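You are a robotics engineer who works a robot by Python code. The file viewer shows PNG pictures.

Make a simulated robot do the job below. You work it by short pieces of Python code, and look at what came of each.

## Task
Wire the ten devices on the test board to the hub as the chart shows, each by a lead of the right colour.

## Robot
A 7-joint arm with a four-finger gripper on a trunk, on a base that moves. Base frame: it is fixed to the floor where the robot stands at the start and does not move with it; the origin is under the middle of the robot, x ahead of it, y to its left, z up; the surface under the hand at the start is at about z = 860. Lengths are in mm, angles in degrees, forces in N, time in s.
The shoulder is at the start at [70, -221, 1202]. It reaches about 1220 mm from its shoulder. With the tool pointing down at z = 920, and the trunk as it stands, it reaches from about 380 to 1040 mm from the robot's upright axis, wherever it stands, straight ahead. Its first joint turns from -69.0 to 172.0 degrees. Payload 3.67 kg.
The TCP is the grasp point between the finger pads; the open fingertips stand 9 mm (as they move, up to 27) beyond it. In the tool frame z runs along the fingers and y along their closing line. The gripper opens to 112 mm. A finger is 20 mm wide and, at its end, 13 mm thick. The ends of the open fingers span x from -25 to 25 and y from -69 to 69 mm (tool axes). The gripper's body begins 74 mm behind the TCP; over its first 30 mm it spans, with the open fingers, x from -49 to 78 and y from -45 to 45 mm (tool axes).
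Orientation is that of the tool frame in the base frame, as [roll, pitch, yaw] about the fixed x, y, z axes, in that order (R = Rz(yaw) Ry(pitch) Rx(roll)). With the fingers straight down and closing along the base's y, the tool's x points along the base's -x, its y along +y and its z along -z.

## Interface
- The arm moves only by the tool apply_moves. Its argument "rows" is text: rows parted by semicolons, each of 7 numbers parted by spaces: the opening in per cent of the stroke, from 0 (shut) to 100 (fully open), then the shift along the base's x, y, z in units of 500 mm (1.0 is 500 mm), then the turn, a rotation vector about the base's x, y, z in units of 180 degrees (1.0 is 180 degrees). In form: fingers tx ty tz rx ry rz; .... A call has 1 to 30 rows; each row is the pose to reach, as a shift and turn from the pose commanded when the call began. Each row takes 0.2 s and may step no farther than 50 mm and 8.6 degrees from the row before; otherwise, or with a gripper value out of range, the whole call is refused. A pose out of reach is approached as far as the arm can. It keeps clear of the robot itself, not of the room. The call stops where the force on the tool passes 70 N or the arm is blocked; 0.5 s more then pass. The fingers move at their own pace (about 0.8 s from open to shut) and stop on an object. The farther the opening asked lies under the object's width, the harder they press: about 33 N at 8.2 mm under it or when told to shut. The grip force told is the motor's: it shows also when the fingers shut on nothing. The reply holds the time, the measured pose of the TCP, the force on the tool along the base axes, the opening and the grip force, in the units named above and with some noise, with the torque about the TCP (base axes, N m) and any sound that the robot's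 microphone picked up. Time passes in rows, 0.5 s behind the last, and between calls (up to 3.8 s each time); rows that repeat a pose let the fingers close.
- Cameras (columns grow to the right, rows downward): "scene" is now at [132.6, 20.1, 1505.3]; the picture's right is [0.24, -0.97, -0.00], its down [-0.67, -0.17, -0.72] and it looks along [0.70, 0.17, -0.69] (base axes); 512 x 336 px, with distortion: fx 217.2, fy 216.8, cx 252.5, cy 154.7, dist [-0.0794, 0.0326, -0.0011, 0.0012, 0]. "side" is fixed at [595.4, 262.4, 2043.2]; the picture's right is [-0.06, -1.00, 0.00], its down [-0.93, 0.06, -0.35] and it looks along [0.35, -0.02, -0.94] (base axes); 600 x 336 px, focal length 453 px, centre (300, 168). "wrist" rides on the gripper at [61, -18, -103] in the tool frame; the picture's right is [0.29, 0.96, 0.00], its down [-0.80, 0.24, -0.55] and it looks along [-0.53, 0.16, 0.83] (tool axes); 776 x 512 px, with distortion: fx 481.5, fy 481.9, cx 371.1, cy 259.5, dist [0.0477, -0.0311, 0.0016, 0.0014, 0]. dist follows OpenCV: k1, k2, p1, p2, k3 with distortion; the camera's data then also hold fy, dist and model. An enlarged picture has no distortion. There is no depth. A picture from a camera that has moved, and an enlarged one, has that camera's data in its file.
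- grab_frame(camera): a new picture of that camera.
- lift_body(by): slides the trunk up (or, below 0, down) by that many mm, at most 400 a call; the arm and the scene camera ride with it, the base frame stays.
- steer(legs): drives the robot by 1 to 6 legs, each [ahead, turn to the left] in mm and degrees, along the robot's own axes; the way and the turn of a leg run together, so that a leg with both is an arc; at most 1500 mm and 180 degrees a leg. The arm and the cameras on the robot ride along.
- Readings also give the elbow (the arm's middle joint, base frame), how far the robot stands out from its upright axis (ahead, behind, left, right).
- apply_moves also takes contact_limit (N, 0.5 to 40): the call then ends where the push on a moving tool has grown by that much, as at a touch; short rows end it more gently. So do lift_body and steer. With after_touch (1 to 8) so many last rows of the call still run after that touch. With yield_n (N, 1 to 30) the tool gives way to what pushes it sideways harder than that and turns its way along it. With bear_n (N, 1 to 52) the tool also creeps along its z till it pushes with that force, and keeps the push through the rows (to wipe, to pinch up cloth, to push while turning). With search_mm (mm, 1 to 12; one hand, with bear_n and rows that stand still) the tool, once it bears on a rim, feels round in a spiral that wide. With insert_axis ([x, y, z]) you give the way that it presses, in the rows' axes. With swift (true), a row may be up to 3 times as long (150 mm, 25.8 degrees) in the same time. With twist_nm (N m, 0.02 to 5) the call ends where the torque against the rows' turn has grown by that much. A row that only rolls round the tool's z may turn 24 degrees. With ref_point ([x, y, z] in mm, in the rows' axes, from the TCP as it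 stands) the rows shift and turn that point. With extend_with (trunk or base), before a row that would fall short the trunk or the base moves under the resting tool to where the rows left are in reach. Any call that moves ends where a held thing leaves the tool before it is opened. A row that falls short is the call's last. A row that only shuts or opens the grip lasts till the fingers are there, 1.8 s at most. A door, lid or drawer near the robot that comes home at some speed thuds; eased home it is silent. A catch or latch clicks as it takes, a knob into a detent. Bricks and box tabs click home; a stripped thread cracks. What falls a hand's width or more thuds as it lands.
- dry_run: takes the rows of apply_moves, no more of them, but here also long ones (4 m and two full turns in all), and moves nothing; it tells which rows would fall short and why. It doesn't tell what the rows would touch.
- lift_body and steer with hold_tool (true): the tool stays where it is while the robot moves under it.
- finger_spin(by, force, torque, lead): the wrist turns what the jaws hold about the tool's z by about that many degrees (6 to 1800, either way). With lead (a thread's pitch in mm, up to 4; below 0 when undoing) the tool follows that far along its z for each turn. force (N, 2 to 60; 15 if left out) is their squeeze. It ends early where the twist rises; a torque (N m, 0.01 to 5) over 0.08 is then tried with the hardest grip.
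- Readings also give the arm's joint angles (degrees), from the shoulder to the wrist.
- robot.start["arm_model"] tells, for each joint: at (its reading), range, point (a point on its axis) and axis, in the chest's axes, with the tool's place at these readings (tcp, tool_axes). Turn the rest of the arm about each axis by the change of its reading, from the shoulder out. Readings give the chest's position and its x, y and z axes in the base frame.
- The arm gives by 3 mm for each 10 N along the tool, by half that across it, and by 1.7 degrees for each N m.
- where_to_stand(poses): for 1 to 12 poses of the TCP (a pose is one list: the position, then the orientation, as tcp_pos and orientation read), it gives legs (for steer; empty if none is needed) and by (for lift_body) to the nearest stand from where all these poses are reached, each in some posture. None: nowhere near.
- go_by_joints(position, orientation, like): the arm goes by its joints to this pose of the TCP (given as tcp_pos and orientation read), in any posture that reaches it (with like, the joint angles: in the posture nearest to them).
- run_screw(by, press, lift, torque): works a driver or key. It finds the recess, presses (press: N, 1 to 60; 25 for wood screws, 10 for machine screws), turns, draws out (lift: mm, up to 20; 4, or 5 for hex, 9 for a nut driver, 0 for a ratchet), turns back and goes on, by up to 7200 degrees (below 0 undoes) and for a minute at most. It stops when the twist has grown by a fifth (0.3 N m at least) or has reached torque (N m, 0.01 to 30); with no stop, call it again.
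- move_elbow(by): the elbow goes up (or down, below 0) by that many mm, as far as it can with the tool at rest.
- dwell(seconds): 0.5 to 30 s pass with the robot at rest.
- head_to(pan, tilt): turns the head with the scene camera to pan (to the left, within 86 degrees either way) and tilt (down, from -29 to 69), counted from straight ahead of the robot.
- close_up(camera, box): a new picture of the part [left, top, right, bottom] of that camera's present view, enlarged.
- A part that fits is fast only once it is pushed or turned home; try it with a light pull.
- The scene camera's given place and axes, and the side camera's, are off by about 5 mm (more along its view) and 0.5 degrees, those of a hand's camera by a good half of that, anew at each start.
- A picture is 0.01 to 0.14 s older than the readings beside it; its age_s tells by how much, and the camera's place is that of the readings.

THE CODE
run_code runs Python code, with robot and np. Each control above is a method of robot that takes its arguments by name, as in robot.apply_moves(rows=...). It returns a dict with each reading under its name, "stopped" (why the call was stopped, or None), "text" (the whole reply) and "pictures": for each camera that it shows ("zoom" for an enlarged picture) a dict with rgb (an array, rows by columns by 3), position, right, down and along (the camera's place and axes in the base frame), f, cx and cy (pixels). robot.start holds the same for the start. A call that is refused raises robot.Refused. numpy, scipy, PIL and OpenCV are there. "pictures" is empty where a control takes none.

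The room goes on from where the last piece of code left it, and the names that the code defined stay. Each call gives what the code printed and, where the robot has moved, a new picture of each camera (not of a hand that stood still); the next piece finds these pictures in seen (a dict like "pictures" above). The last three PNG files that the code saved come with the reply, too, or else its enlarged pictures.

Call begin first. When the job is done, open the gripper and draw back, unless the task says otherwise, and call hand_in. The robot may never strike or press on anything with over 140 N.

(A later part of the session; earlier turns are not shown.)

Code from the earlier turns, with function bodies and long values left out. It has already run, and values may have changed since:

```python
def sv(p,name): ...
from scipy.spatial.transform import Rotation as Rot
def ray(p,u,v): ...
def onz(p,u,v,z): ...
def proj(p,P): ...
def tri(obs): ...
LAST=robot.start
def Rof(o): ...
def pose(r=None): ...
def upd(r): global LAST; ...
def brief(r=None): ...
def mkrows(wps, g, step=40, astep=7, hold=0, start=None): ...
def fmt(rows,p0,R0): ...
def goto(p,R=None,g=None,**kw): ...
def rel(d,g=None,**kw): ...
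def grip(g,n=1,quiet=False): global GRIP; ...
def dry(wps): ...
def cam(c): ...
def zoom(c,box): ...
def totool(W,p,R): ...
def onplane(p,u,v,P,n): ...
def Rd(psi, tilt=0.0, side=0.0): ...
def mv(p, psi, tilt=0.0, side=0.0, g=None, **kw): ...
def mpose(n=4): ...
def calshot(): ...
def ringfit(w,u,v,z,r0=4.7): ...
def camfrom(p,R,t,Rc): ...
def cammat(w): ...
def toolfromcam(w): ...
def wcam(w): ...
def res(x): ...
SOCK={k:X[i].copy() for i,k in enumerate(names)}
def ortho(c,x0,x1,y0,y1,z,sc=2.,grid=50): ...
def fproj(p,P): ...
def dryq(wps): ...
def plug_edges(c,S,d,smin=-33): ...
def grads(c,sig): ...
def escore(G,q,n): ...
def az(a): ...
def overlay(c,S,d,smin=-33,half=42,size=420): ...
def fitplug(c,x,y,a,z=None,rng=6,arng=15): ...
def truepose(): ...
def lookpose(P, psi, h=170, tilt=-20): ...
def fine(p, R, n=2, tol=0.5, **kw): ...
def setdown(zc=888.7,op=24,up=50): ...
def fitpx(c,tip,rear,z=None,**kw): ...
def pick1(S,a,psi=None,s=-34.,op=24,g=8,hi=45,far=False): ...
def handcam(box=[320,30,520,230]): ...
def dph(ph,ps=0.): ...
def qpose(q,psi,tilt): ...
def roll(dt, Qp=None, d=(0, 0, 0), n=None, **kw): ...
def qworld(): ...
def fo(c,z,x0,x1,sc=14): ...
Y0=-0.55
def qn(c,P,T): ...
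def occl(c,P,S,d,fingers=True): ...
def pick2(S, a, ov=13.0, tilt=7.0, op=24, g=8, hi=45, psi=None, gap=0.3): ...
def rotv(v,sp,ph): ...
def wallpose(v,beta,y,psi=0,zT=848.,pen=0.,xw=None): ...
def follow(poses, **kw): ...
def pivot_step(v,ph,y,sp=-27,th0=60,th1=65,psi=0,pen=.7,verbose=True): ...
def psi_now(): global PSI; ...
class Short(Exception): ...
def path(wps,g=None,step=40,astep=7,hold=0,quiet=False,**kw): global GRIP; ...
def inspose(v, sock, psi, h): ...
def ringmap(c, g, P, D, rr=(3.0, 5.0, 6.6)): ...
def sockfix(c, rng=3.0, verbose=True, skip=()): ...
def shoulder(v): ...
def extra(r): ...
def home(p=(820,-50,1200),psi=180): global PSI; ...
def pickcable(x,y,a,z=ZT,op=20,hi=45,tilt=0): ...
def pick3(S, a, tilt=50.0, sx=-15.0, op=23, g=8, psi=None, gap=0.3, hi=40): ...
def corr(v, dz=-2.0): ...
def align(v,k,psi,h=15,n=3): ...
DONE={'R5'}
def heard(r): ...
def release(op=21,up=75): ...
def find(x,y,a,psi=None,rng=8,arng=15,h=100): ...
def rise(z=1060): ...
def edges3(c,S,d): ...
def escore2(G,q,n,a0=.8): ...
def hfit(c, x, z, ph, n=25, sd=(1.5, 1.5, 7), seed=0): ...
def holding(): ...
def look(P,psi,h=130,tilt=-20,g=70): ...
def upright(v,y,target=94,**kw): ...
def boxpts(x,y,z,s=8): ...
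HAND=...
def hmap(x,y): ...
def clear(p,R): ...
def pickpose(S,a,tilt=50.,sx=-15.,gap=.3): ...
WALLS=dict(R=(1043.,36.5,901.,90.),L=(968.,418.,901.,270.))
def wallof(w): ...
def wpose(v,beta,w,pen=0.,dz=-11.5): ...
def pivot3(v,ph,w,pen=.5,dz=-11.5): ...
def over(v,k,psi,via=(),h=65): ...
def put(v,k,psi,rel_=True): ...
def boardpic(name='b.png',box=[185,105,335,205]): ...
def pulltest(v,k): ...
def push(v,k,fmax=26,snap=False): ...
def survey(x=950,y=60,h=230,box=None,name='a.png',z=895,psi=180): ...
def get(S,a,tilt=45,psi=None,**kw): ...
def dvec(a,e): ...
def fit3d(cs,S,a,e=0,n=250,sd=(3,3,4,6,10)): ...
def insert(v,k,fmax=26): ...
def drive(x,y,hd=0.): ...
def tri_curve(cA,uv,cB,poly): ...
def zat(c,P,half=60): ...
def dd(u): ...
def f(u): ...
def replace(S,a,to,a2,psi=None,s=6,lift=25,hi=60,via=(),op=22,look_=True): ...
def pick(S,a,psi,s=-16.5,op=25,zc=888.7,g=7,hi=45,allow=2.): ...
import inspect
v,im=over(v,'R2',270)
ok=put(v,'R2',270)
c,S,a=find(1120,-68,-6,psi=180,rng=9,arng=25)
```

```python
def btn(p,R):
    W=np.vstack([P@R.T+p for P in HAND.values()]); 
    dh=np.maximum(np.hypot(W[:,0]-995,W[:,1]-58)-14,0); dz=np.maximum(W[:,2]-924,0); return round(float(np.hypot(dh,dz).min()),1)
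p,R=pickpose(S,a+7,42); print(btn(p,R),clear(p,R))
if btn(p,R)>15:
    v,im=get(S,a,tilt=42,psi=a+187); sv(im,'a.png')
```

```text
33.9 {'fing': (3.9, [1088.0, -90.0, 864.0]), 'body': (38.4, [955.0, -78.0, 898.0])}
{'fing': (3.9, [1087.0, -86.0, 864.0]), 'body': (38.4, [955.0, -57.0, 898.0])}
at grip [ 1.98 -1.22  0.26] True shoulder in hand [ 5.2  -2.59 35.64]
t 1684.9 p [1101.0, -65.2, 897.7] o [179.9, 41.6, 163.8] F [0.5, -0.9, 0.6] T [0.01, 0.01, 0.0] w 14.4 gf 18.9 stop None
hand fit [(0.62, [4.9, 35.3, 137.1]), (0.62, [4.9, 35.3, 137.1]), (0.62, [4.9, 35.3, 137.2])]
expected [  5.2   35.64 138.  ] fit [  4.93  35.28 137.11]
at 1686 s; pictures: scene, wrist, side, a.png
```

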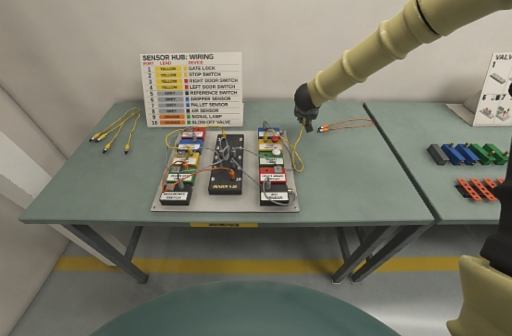

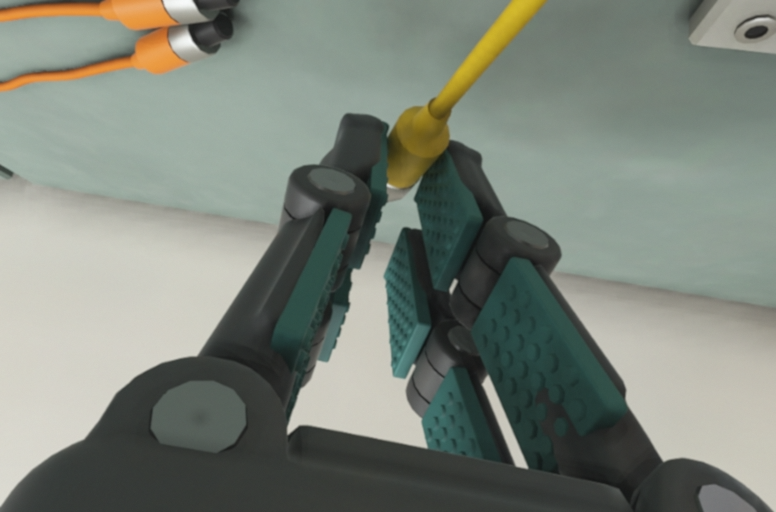

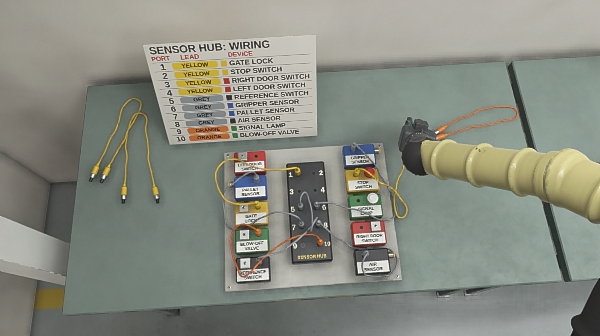

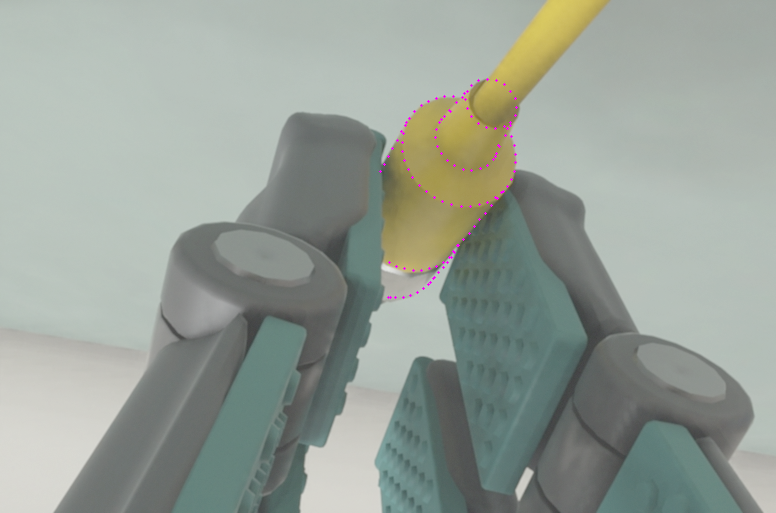

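```python
sp=-(v[1]-25.5)/np.sin(np.radians(v[2]))
print([clear(*wpose(rotv(v,sp,ph),b,'HR')) for ph,b in ((137,-5),(94,16))])
mv([1130,-50,1020],175,20,step=20,quiet=True)
mv([1140,60,1060],220,0,step=20,quiet=True)
mv([1100,165,1050],260,-5,step=20,quiet=True)
mv([990,168,1020],270,-5,step=20,quiet=True)
boardpic('b.png',box=[210,100,330,185])
```

```text
[{'fing': (6.1, [1009.0, 199.0, 907.0]), 'body': (83.5, [1008.0, 245.0, 1030.0])}, {'fing': (16.5, [1009.0, 173.0, 917.0]), 'body': (49.8, [999.0, 90.0, 996.0])}]
at 1693 s; pictures: scene, wrist, side, b.png
```

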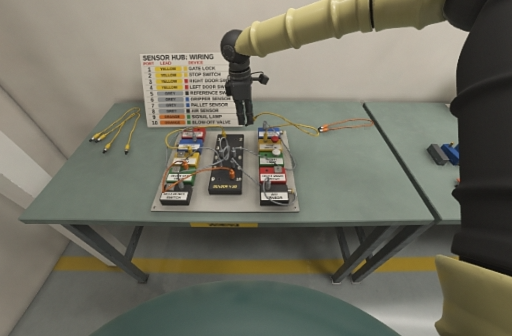

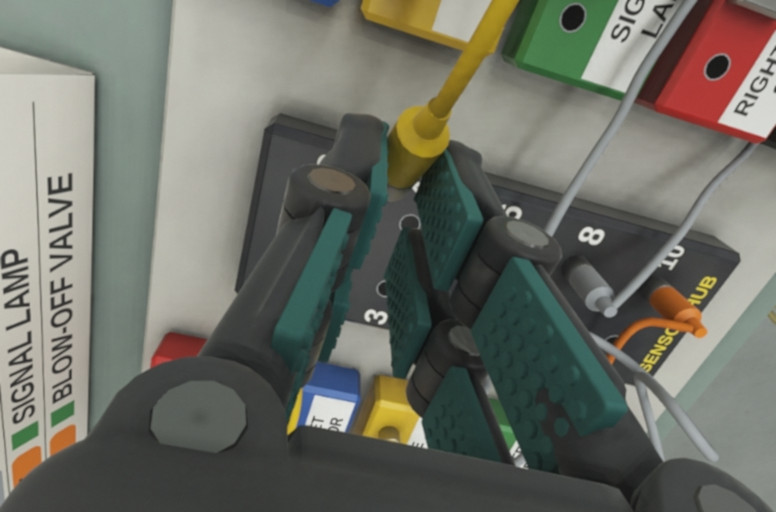

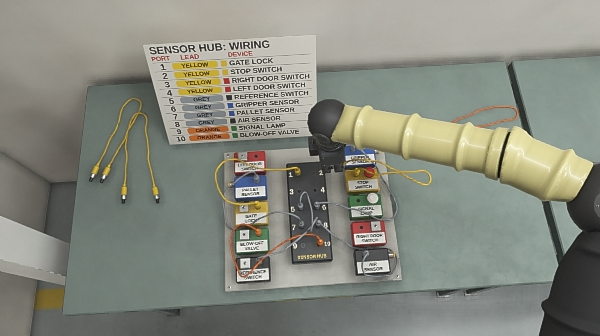

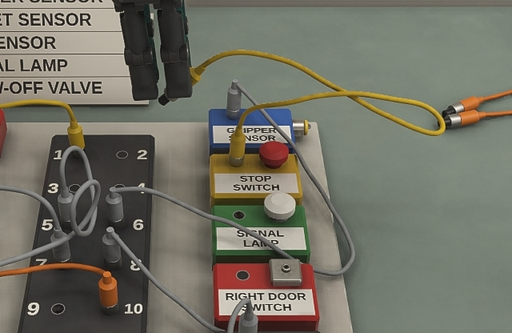

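```python
v,im=upright(v,'HR'); sv(im,'a.png'); print(v)
v,im=over(v,'h2',185,via=[(1010,185,1040,235)]); print(v)
boardpic('b.png',box=[200,100,320,185])
```

```text
F [-0.3, -0.8, -0.4] 14.4 5.2
hand fit [(0.66, [16.3, 40.9, 93.5]), (0.65, [16.3, 40.8, 93.5]), (0.65, [16.4, 40.9, 93.4])]
wanted [14.46 39.84 94.  ] got [16.32 40.85 93.55]
hand fit [(0.63, [16.2, 40.8, 93.9]), (0.63, [16.1, 40.8, 93.9]), (0.63, [16.1, 40.9, 93.9])]
[16.15 40.77 93.91]
clear {'fing': (15.4, [1012.0, 242.0, 961.0]), 'body': (71.3, [1015.0, 246.0, 1017.0])}
hand fit [(0.43, [16.1, 42.4, 92.8]), (0.43, [16.2, 42.1, 92.7]), (0.43, [16.0, 42.4, 92.8])]
[16.05 42.41 92.81]
at 1712 s; pictures: scene, wrist, side, a.png, b.png
```

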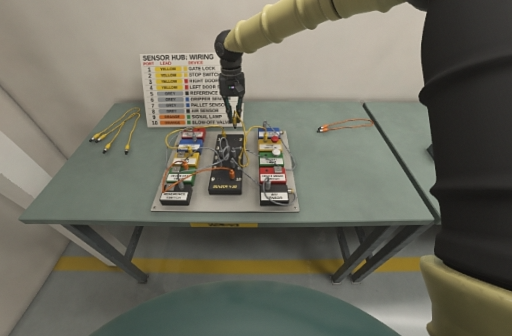

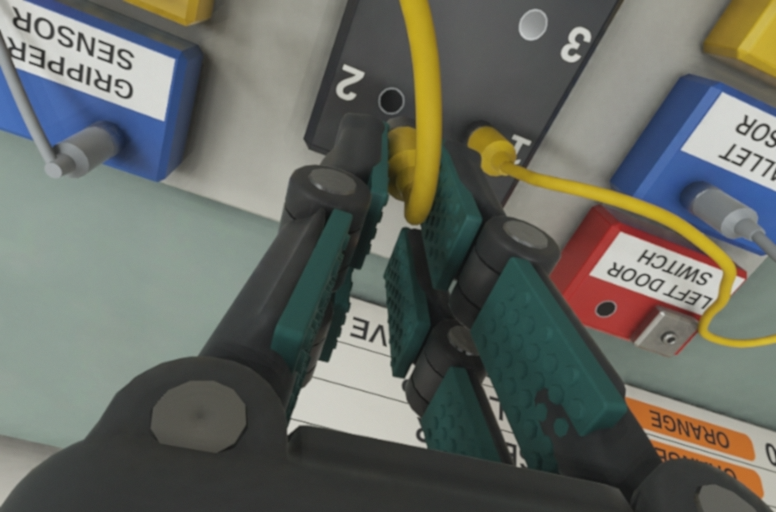

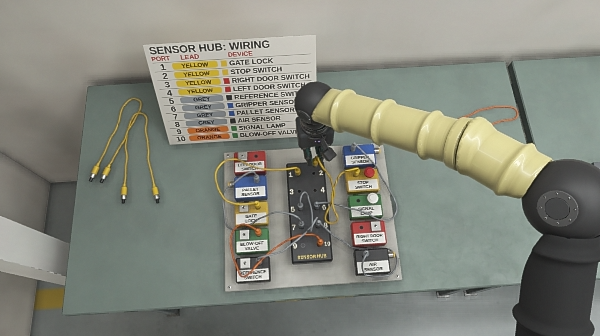

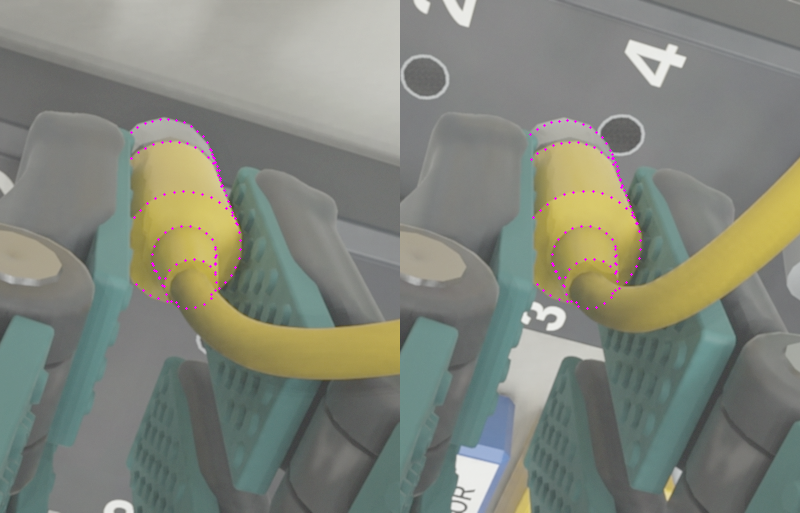

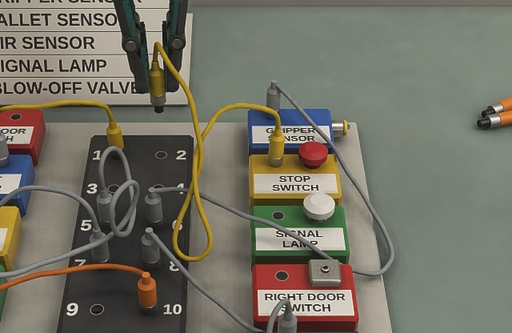

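```python
v=np.array([16.15,40.8,93.8])
for ps in (335,345,355):
    p,R=inspose(v,SOCK['h2'],ps,0); print(ps,clear(p,R))
    dry([(p+[0,0,110],Rd(230,-4)),(p+[0,0,110],Rd(290,-4)),(p+[0,0,110],R),(p,R)])
print(LAST['joint angles'], robot.start['arm_model'] if 0 else '')
```

```text
335 {'fing': (14.4, [999.0, 247.0, 960.0]), 'body': (70.3, [997.0, 252.0, 1016.0])}
every row is in reach
345 {'fing': (15.0, [999.0, 243.0, 961.0]), 'body': (70.8, [998.0, 255.0, 1017.0])}
every row is in reach
355 {'fing': (15.5, [1000.0, 241.0, 961.0]), 'body': (71.3, [998.0, 252.0, 1017.0])}
every row is in reach
[126.6, 7.6, 45.0, 86.5, -41.7, -64.5, 45.5]
at 1712 s; pictures: scene, wrist, side
```

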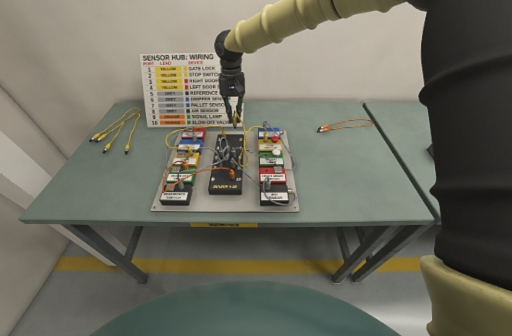

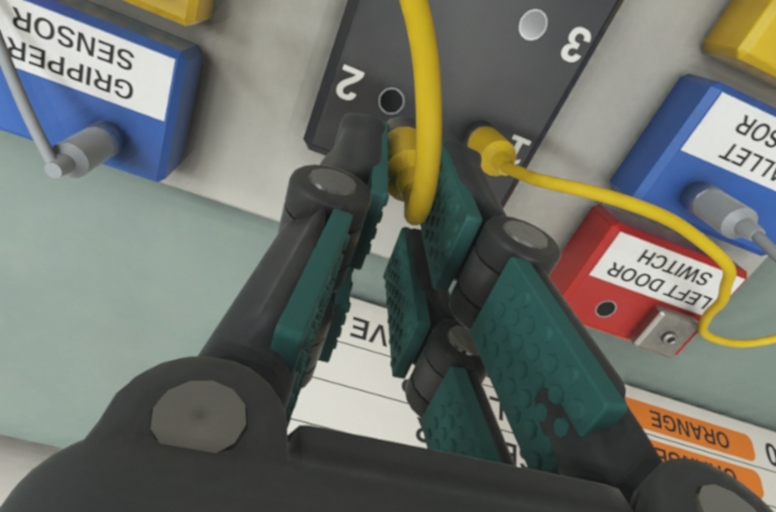

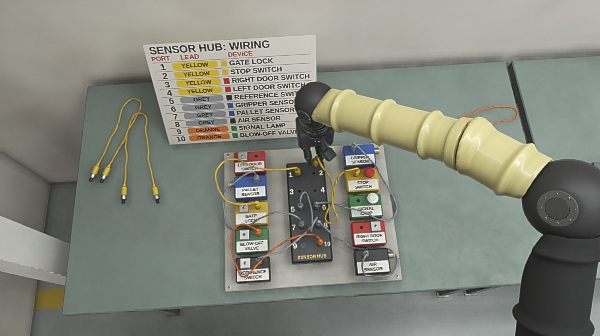

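```python
mv([1020,195,1150],200,-4,step=20,quiet=True)
mv([1030,180,1170],290,-4,step=20,quiet=True)
mv([1040,190,1130],350,-4,step=20,quiet=True)
v0=v.copy(); v,im=over(v,'h2',350); print(v); sv(im,'a.png')
boardpic('b.png',box=[200,100,320,185])
```

```text
clear {'fing': (15.5, [1003.0, 241.0, 961.0]), 'body': (71.3, [1002.0, 252.0, 1017.0])}
hand fit [(0.61, [16.3, 40.6, 93.7]), (0.61, [16.3, 40.6, 93.7]), (0.61, [16.3, 40.6, 93.8])]
[16.33 40.58 93.68]
at 1723 s; pictures: scene, wrist, side, a.png, b.png
```

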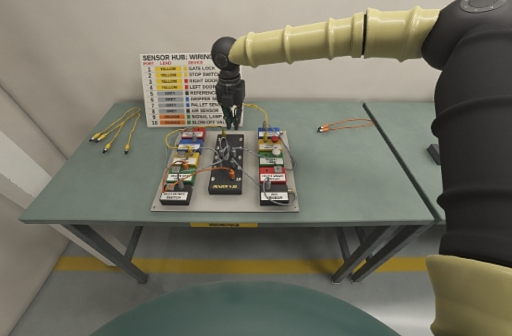

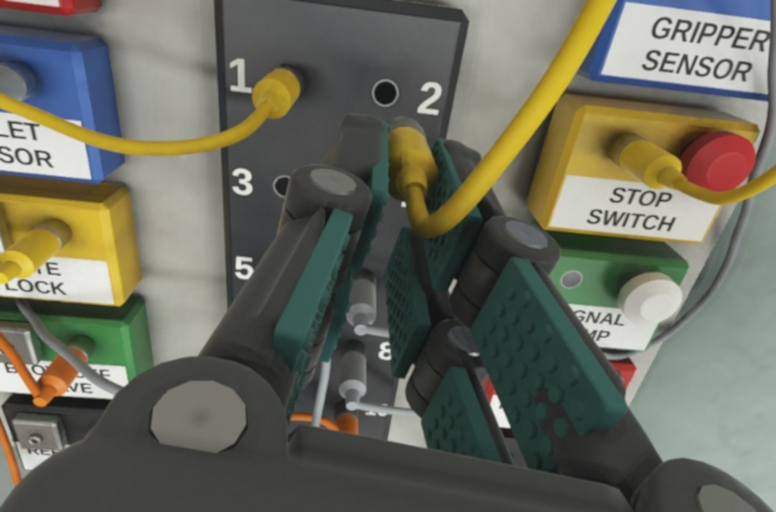

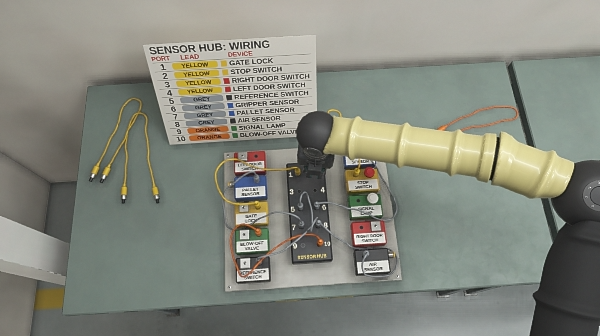

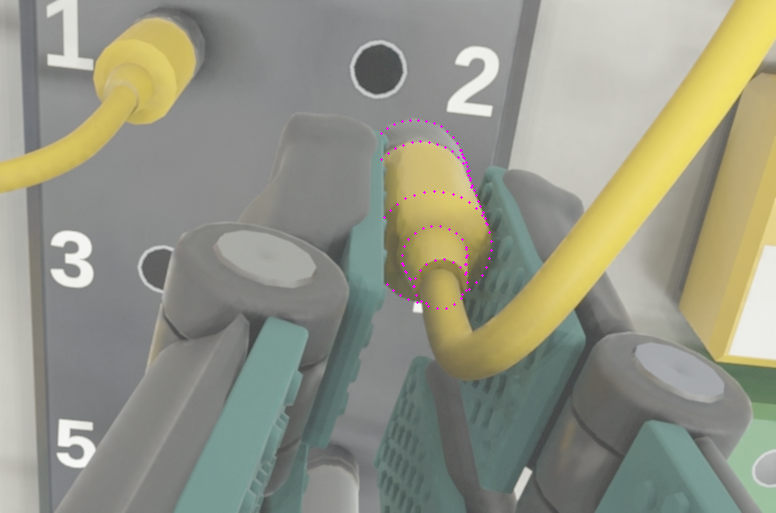

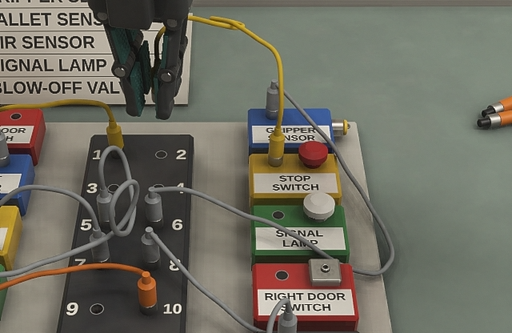

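```python
def align(v,k,psi,h=15,n=3):
    w=cam('wrist'); e0=sockfix(wcam(w),verbose=True,skip=set(DONE)); print('hover fix',e0)
    if e0 is None: e0=np.zeros(3)
    p,R=inspose(v,SOCK[k],psi,h); goto(p,R,step=8,quiet=True,hold=1)
    for i in range(n+1):
        w=cam('wrist'); pt,Rt=toolfromcam(w); e=sockfix(wcam(w),verbose=(i==0),skip=DONE|{k})
        if e is None: e=e0
        Sv=np.array([v[0],Y0,v[1]])+10*dph(v[2]); d=(p+R@Sv)-(pt+e+Rt@Sv)
        if np.hypot(*d[:2])<.45 or i==n: break
        rel(d*[.9,.9,.6],quiet=True,hold=1)
    print('align err',-d,'tilt err',np.degrees(Rot.from_matrix(Rt@R.T).as_rotvec()))
ok=put(v,'h2',350)
if ok:
    rise(1150); boardpic('b.png',box=[200,90,320,185])
```

```text
{'h2': ([1.1, -0.3], 52), 'R3': ([0.9, -0.7], 23)}
hover fix [ 0.98 -0.52  0.  ]
{'h4': ([-1.5, 0.3], 18)}
align err [-0.17  0.22  0.86] tilt err [0.15 0.39 0.16]
t 1727.9 p [988.1, 211.2, 947.2] psi 350 F [-0.3, -2.4, -0.8] w 14.4 gf 33.0 stopped in row 9: the force on the tool changed by as much as was aske []
first stop [ 0.39 -0.68  8.97] [-0.3, -2.4, -0.8] []
search ['the tool went since the first touch: [-0.4, -3.4, -6.3]', 'heard: snap', 'stopped in row 5: it sank and bears again, or is held from two sides; the commanded pose is now the measured one'] [-0.5, -1.9, -1.1] [ 2.44 -0.38  0.37]
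push [2.6, 5.7, 9.5, 11.4, 13.6, 16.9] [-4.3, -4.8, 16.9] [ 2.25 -0.08  0.99]
pull [7.0, 2.7, -0.1, -2.0, -3.6] [0.85 0.19 0.52]
h2 seated
at 1758 s; pictures: scene, wrist, side, b.png
```

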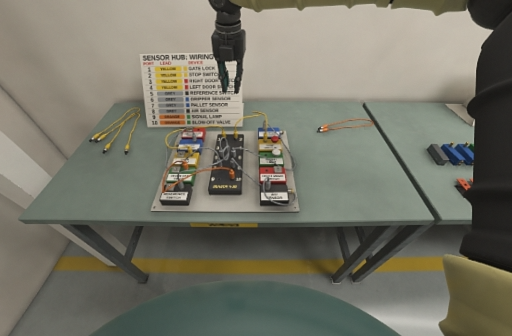

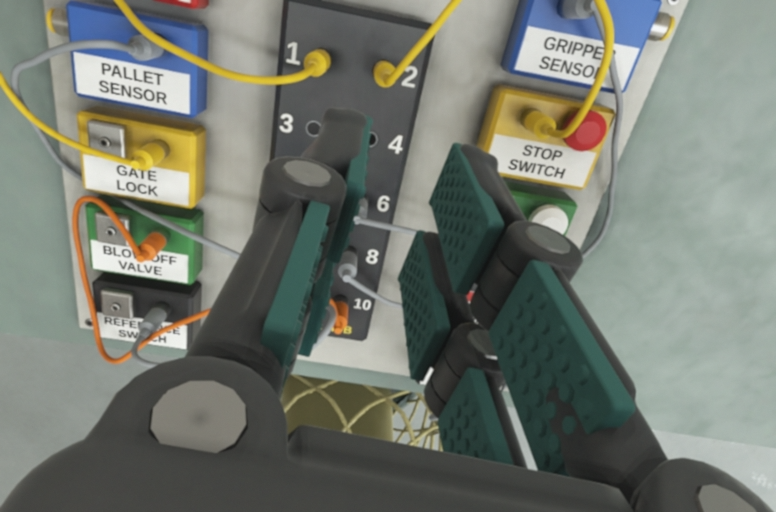

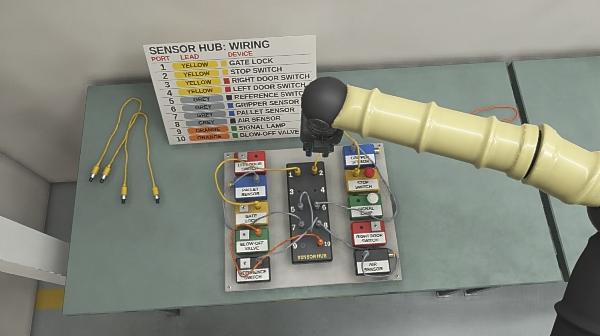

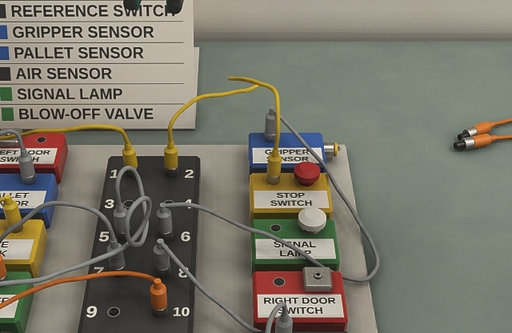

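```python
src=inspect.getsource(align).replace("if e is None: e=e0","if e is None or (e0.any() and np.linalg.norm(e-e0)>1.5): e=e0")
exec(src)
mv([1020,60,1160],270,0,quiet=True)
mv([1080,-150,1120],180,-15,quiet=True)
c=look([1115,-190,867],180,h=130,tilt=-25)
S,a,sc=fitplug(c,1098,-137,104,rng=8); print(S,a,sc)
sv(ortho(c,1040,1200,-300,-90,866,4,grid=25),'a.png')
```

```text
[1100.07 -138.61  867.2 ] 106.60948616959003 2.5028840161171035
at 1766 s; pictures: scene, wrist, side, a.png
```

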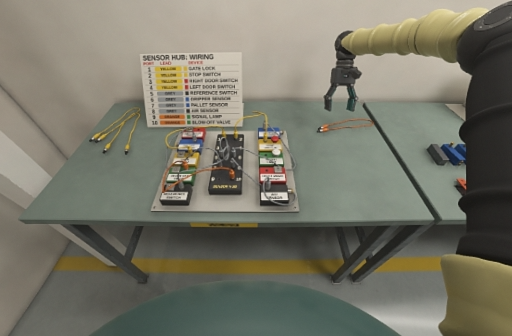

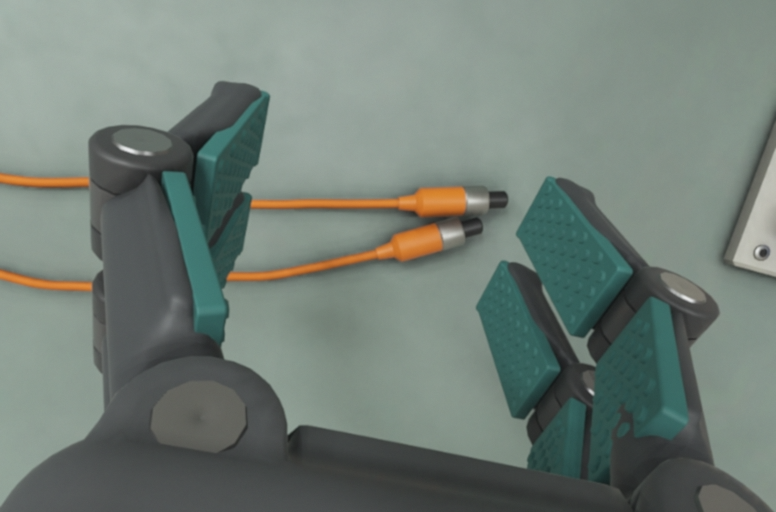

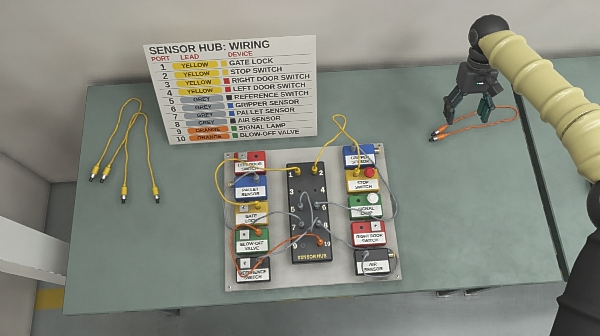

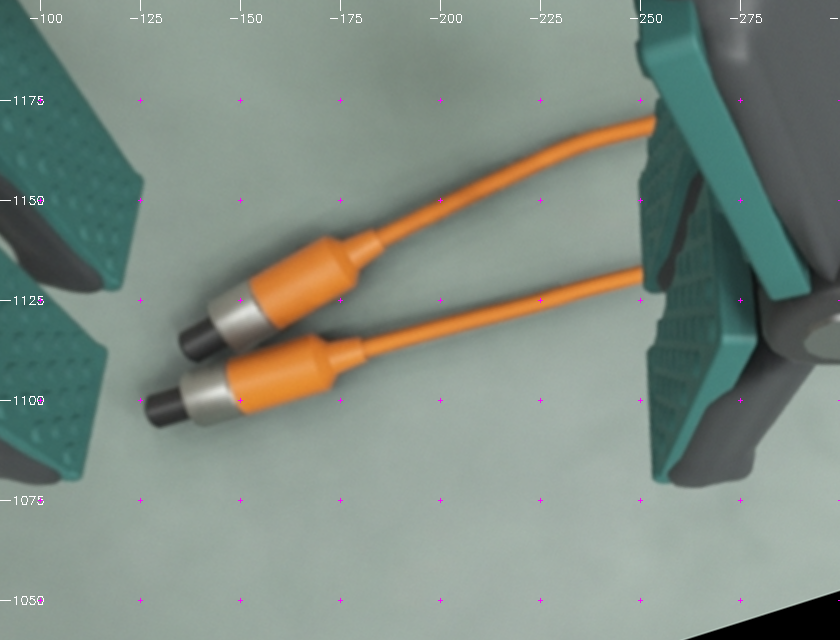

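```python
rise(1000)
pickcable(1121,-213,105,op=16)
rel([0,0,4],step=4,quiet=True)
mv([1070,-200,892],108,step=10,quiet=True)
mv([1010,-180,892],108,step=12,quiet=True)
rel([0,0,-3],step=3,quiet=True); grip(20,2,True); rel([0,0,50],step=15,quiet=True); rise(1000)
c,S,a=find(988,-110,108,psi=180,rng=14,arng=30)
sv(overlay(c,S,az(a)),'a.png')
```

```text
t 1773.3 p [1122.5, -214.3, 886.5] o [-179.6, -0.2, 105.1] F [0.0, -0.4, 0.8] T [0.01, 0.02, -0.01] w 3.7 gf 31.7 stop None
plug [ 984.61 -106.25  867.2 ] 107.8 2.36
at 1786 s; pictures: scene, wrist, side, a.png
```

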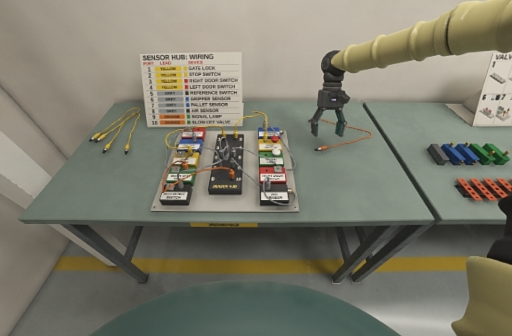

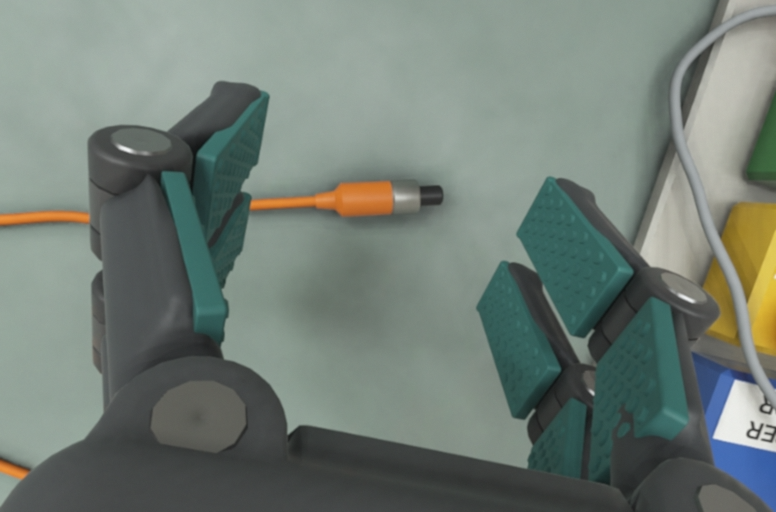

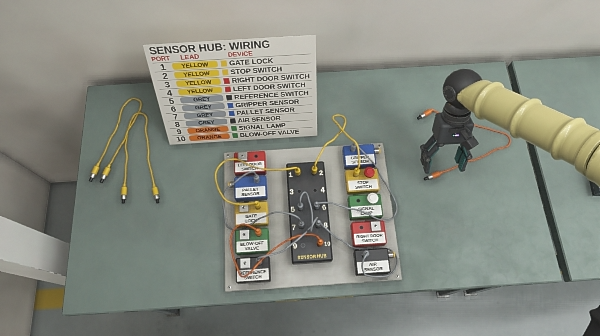

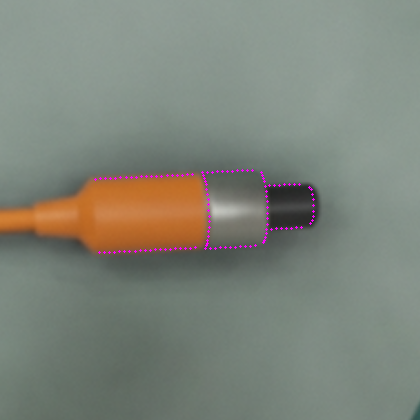

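```python
v,im=get(S,a,tilt=45)
WALLS['HR']=(958.,177.5,901.,90.)
mv([970,-90,1030],280,20,step=20,quiet=True)
mv([950,40,1060],270,0,step=20,quiet=True)
mv([958,165,1030],270,-5,step=20,quiet=True)
print(clear(*wpose(v,-5,'HR')))
v,im=upright(v,'HR'); sv(im,'a.png'); print(v)
v,im=over(v,'R3',270); print(v)
boardpic('b.png',box=[210,100,350,195])
```

```text
{'fing': (3.7, [1016.0, -123.0, 864.0]), 'body': (31.3, [1080.0, -243.0, 891.0])}
at grip [ 0.08 -0.17  0.8 ] False shoulder in hand [ 5.03 -0.34 38.28]
t 1796.9 p [993.3, -127.8, 897.1] o [-179.8, 45.2, -72.6] F [-1.0, 0.1, 1.2] T [0.0, 0.02, -0.05] w 15.3 gf 19.3 stop None
hand fit [(0.61, [2.9, 38.4, 135.7]), (0.61, [2.9, 38.3, 135.7]), (0.61, [2.9, 38.4, 135.7])]
expected [  5.03  38.28 135.  ] fit [  2.89  38.37 135.73]
{'fing': (9.4, [982.0, 197.0, 910.0]), 'body': (61.3, [1002.0, 215.0, 1007.0])}
F [0.2, -1.5, 0.1] 14.7 6.9
hand fit [(0.61, [16.0, 44.3, 95.0]), (0.61, [16.1, 44.3, 94.9]), (0.61, [16.1, 44.3, 94.9])]
wanted [14.8  43.89 94.  ] got [16.04 44.34 94.96]
hand fit [(0.58, [16.2, 42.8, 95.8]), (0.58, [16.2, 42.8, 95.8]), (0.58, [16.0, 44.4, 94.9])]
[16.22 42.77 95.8 ]
clear {'fing': (18.5, [933.0, 120.0, 920.0]), 'body': (101.5, [929.0, 67.0, 1023.0])}
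hand fit [(0.59, [16.2, 42.9, 95.5]), (0.59, [16.2, 42.9, 95.5]), (0.59, [16.2, 42.9, 95.5])]
[16.21 42.9  95.46]
at 1818 s; pictures: scene, wrist, side, a.png, b.png
```

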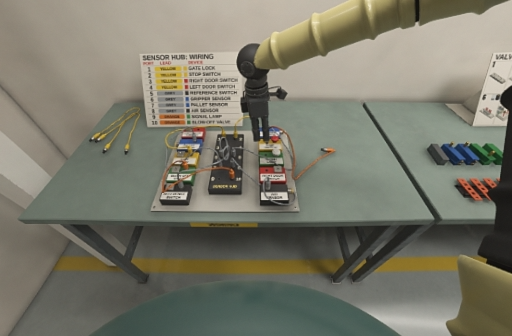

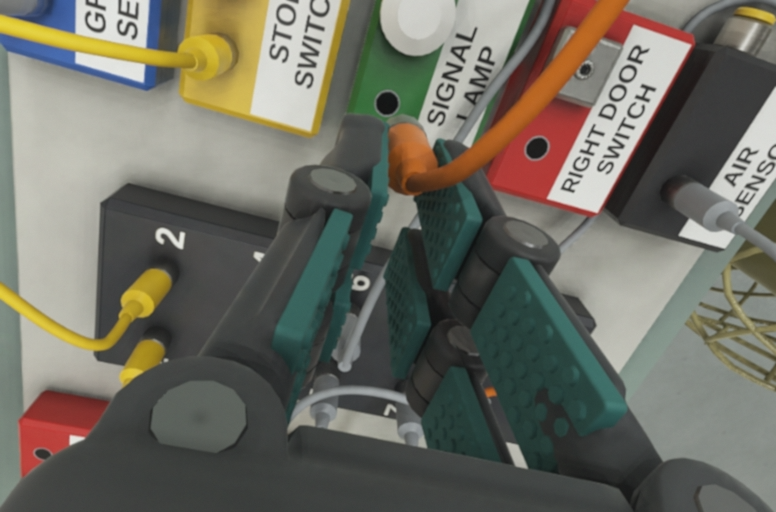

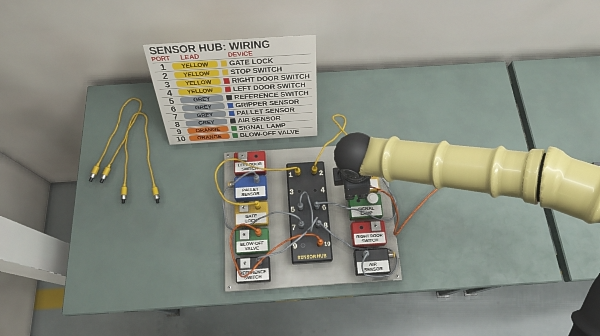

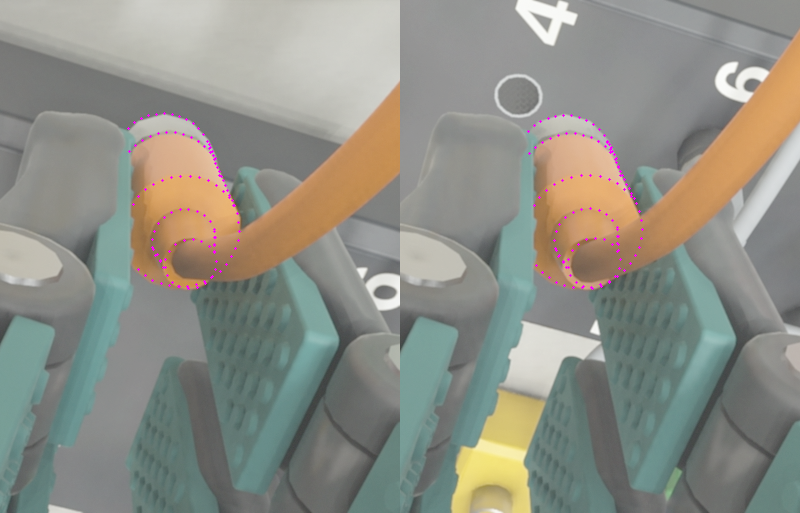

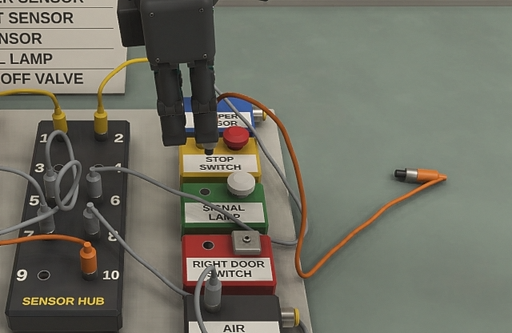

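```python
v=np.array([16.1,43.6,95.2])
p,R=inspose(v,SOCK['R3'],252,65); mv(p,252,90-v[2],step=15,quiet=True,hold=1)
print(clear(*inspose(v,SOCK['R3'],252,0)),btn(*inspose(v,SOCK['R3'],252,0)))
ok=put(v,'R3',252)
if ok:
    rise(1100); c=survey(900,-60,h=230,box=(720,1100,-280,160),z=866,name='a.png')
```

```text
{'fing': (18.8, [956.0, 120.0, 920.0]), 'body': (101.3, [929.0, 70.0, 1023.0])} 42.4
{'h3': ([0.5, 2.4], 23), 'R3': ([0.0, 1.5], 22), 'R4': ([-0.3, 1.5], 46)}
hover fix [0.  1.5 0. ]
{'R4': ([-0.4, -1.3], 54)}
align err [-0.81 -0.2   0.33] tilt err [ 0.29  0.15 -0.25]
t 1825.8 p [929.3, 113.9, 949.8] psi 252 F [-0.5, 2.7, -0.7] w 14.7 gf 33.1 stopped in row 8: the force on the tool changed by as much as was aske []
first stop [-0.58 -1.51  7.87] [-0.5, 2.7, -0.7] []
push [-0.2, 1.9, 3.2, 5.7, 8.0, 10.2, 11.4, 8.9, (9.3, 'heard: snap'), 10.9, 16.0] [0.4, 1.9, 16.0] [ 0.28 -0.99  1.25]
pull [2.5, -3.2] [-0.19 -0.64  0.36]
R3 seated
at 1844 s; pictures: scene, wrist, side, a.png
```

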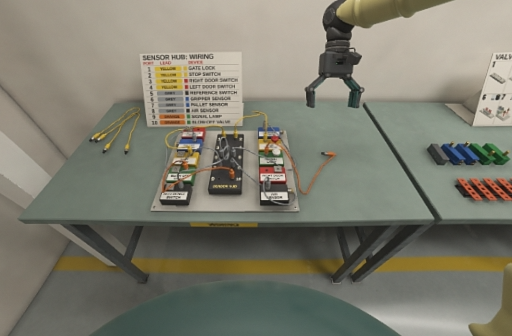

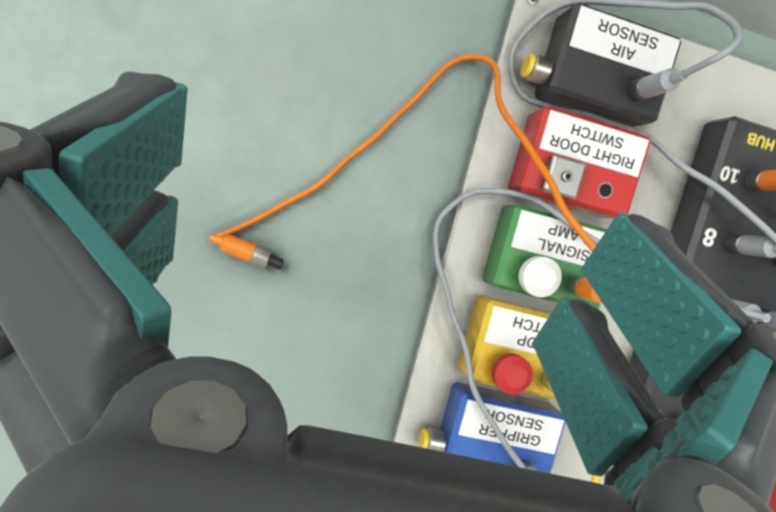

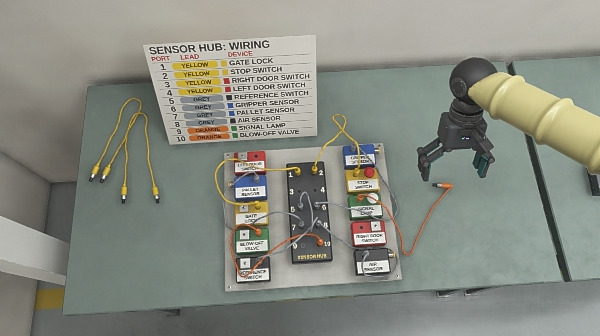

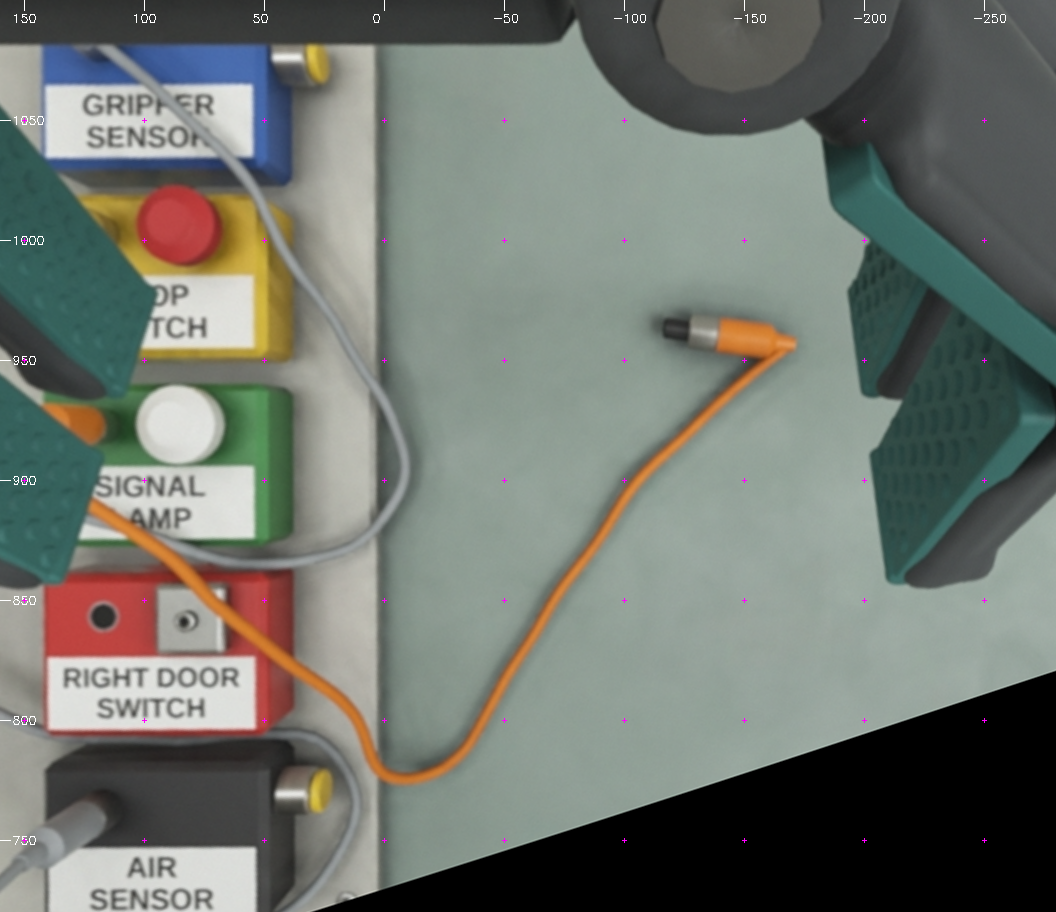

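```python
c,S,a=find(962,-127,82,psi=180,rng=8,arng=15)
rear=S-44*az(a)
via=[tuple(np.r_[(rear+52*az(h))[:2],910])+(h+180,) for h in (50,20,-10)]
to=(rear+44*az(-25))[:2]
replace(S,a,to,-25,psi=a+180,s=8,lift=22,op=21,via=via,look_=False)
c,S,a=find(to[0],to[1],-25,psi=180,rng=9,arng=25)
sv(overlay(c,S,az(a)),'a.png')
```

```text
plug [ 962.24 -127.08  867.2 ] 82.6 2.42
t 1855.3 p [963.0, -118.6, 888.4] o [-179.7, 0.0, -97.6] F [-0.4, 0.1, 0.0] T [-0.02, 0.02, -0.01] w 15.3 gf 19.9 stop None
plug [ 995.06 -193.21  867.2 ] -24.7 2.28
at 1870 s; pictures: scene, wrist, side, a.png
```

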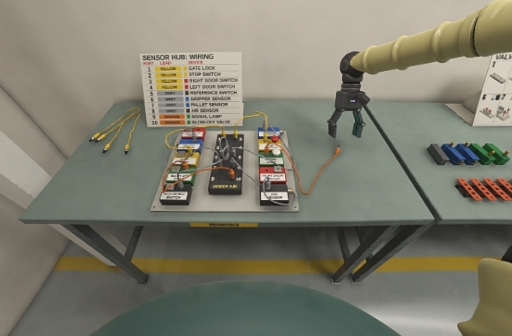

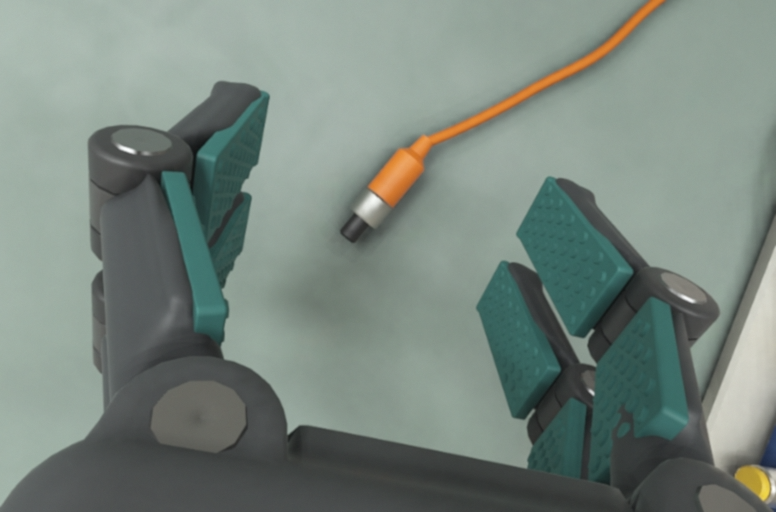

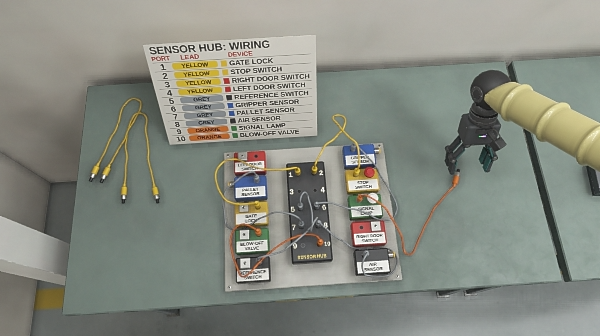

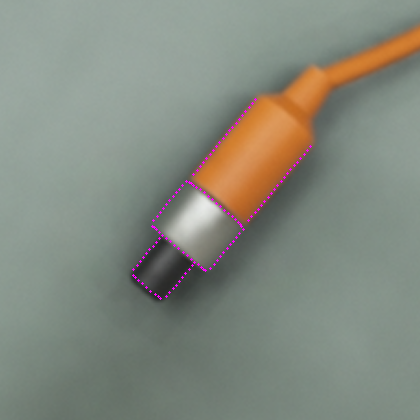

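```python
v,im=get(S,a,tilt=45)
mv([900,-190,990],165,25,step=18,quiet=True)
p1,R1=wpose(v,-5,-110); sp=-(v[1]-25.5)/np.sin(np.radians(v[2])); p2,R2=wpose(rotv(v,sp,94),16,-110)
r=dry([(np.array([700,-120,975.]),Rd(180)),(p1,R1),(p2,R2)])
if 'every row is in reach' in r['text']:
    mv([700,-120,975],180,0,step=18,quiet=True)
    v,im=upright(v,-110,target=96); sv(im,'a.png'); print(v)
```

```text
{'fing': (3.7, [962.0, -205.0, 864.0]), 'body': (31.3, [830.0, -172.0, 891.0])}
at grip [-1.03  0.21  0.71] True shoulder in hand [ 4.39 -0.16 38.81]
t 1878.0 p [971.5, -181.5, 896.8] o [-179.8, 45.3, 155.2] F [-0.7, 0.3, 0.1] T [0.0, 0.02, 0.03] w 14.4 gf 20.0 stop None
hand fit [(0.61, [3.0, 39.0, 134.0]), (0.61, [3.0, 39.0, 134.0]), (0.61, [3.0, 39.0, 134.0])]
expected [  4.39  38.81 135.  ] fit [  3.04  38.99 134.  ]
would fall short: row 3 (row 3: joint 4 at its end (1 is at the shoulder); short by 10.0 mm and 20.0 degrees; the last pose is in reach with the trunk moved by -300.0 mm; with extend_with the robot looks for a place from which the rows are in reach)
at 1881 s; pictures: scene, wrist, side, 2120_zoom.png
```

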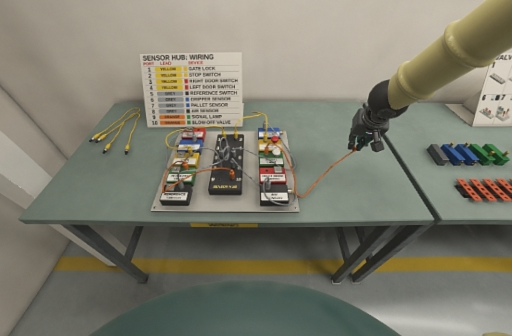

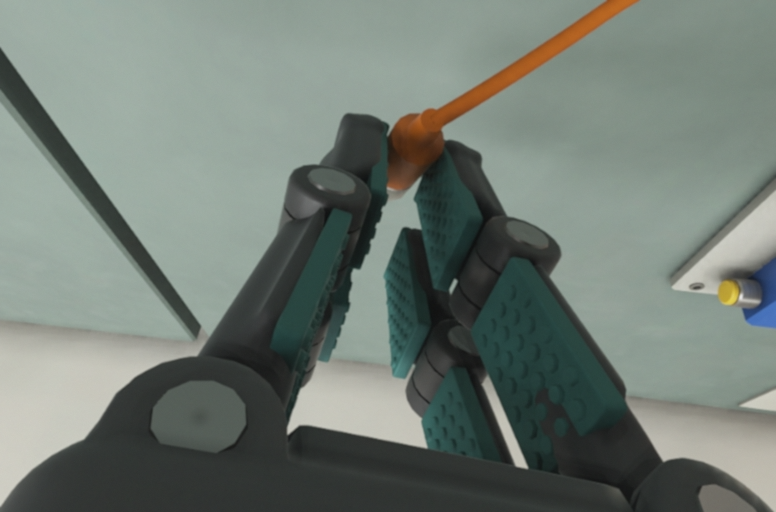

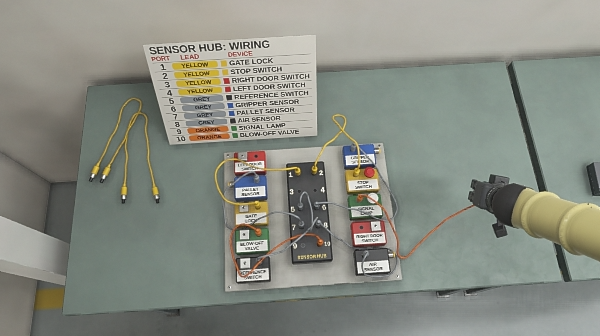

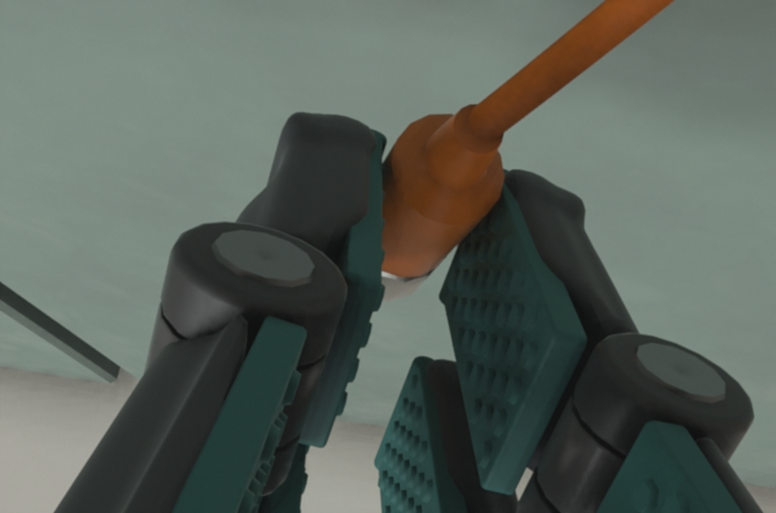

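```python
for y in (170,220,260):
    p1,R1=wpose(v,-5,y); p2,R2=wpose(rotv(v,sp,94),16,y); print(y,clear(p1,R1))
    r=dry([(np.array([740,-60,1040.]),Rd(180)),(np.array([690,90,1040.]),Rd(180)),(p1,R1),(p2,R2),(p2+[-6,0,90],R2)])
print(LAST['joint angles'],LAST['elbow'],LAST['chest position'])
```

```text
170 {'fing': (10.2, [708.0, 146.0, 870.0]), 'body': (99.7, [740.0, 126.0, 966.0])}
every row is in reach
220 {'fing': (10.2, [708.0, 196.0, 870.0]), 'body': (99.7, [740.0, 176.0, 966.0])}
every row is in reach
260 {'fing': (10.2, [708.0, 236.0, 870.0]), 'body': (99.7, [740.0, 216.0, 966.0])}
every row is in reach
[157.6, 16.5, -2.8, 128.7, -84.5, -15.4, 83.8] [545.5, -224.0, 1591.0] [249.5, 141.3, 1143.5]
at 1881 s; pictures: scene, wrist, side
```

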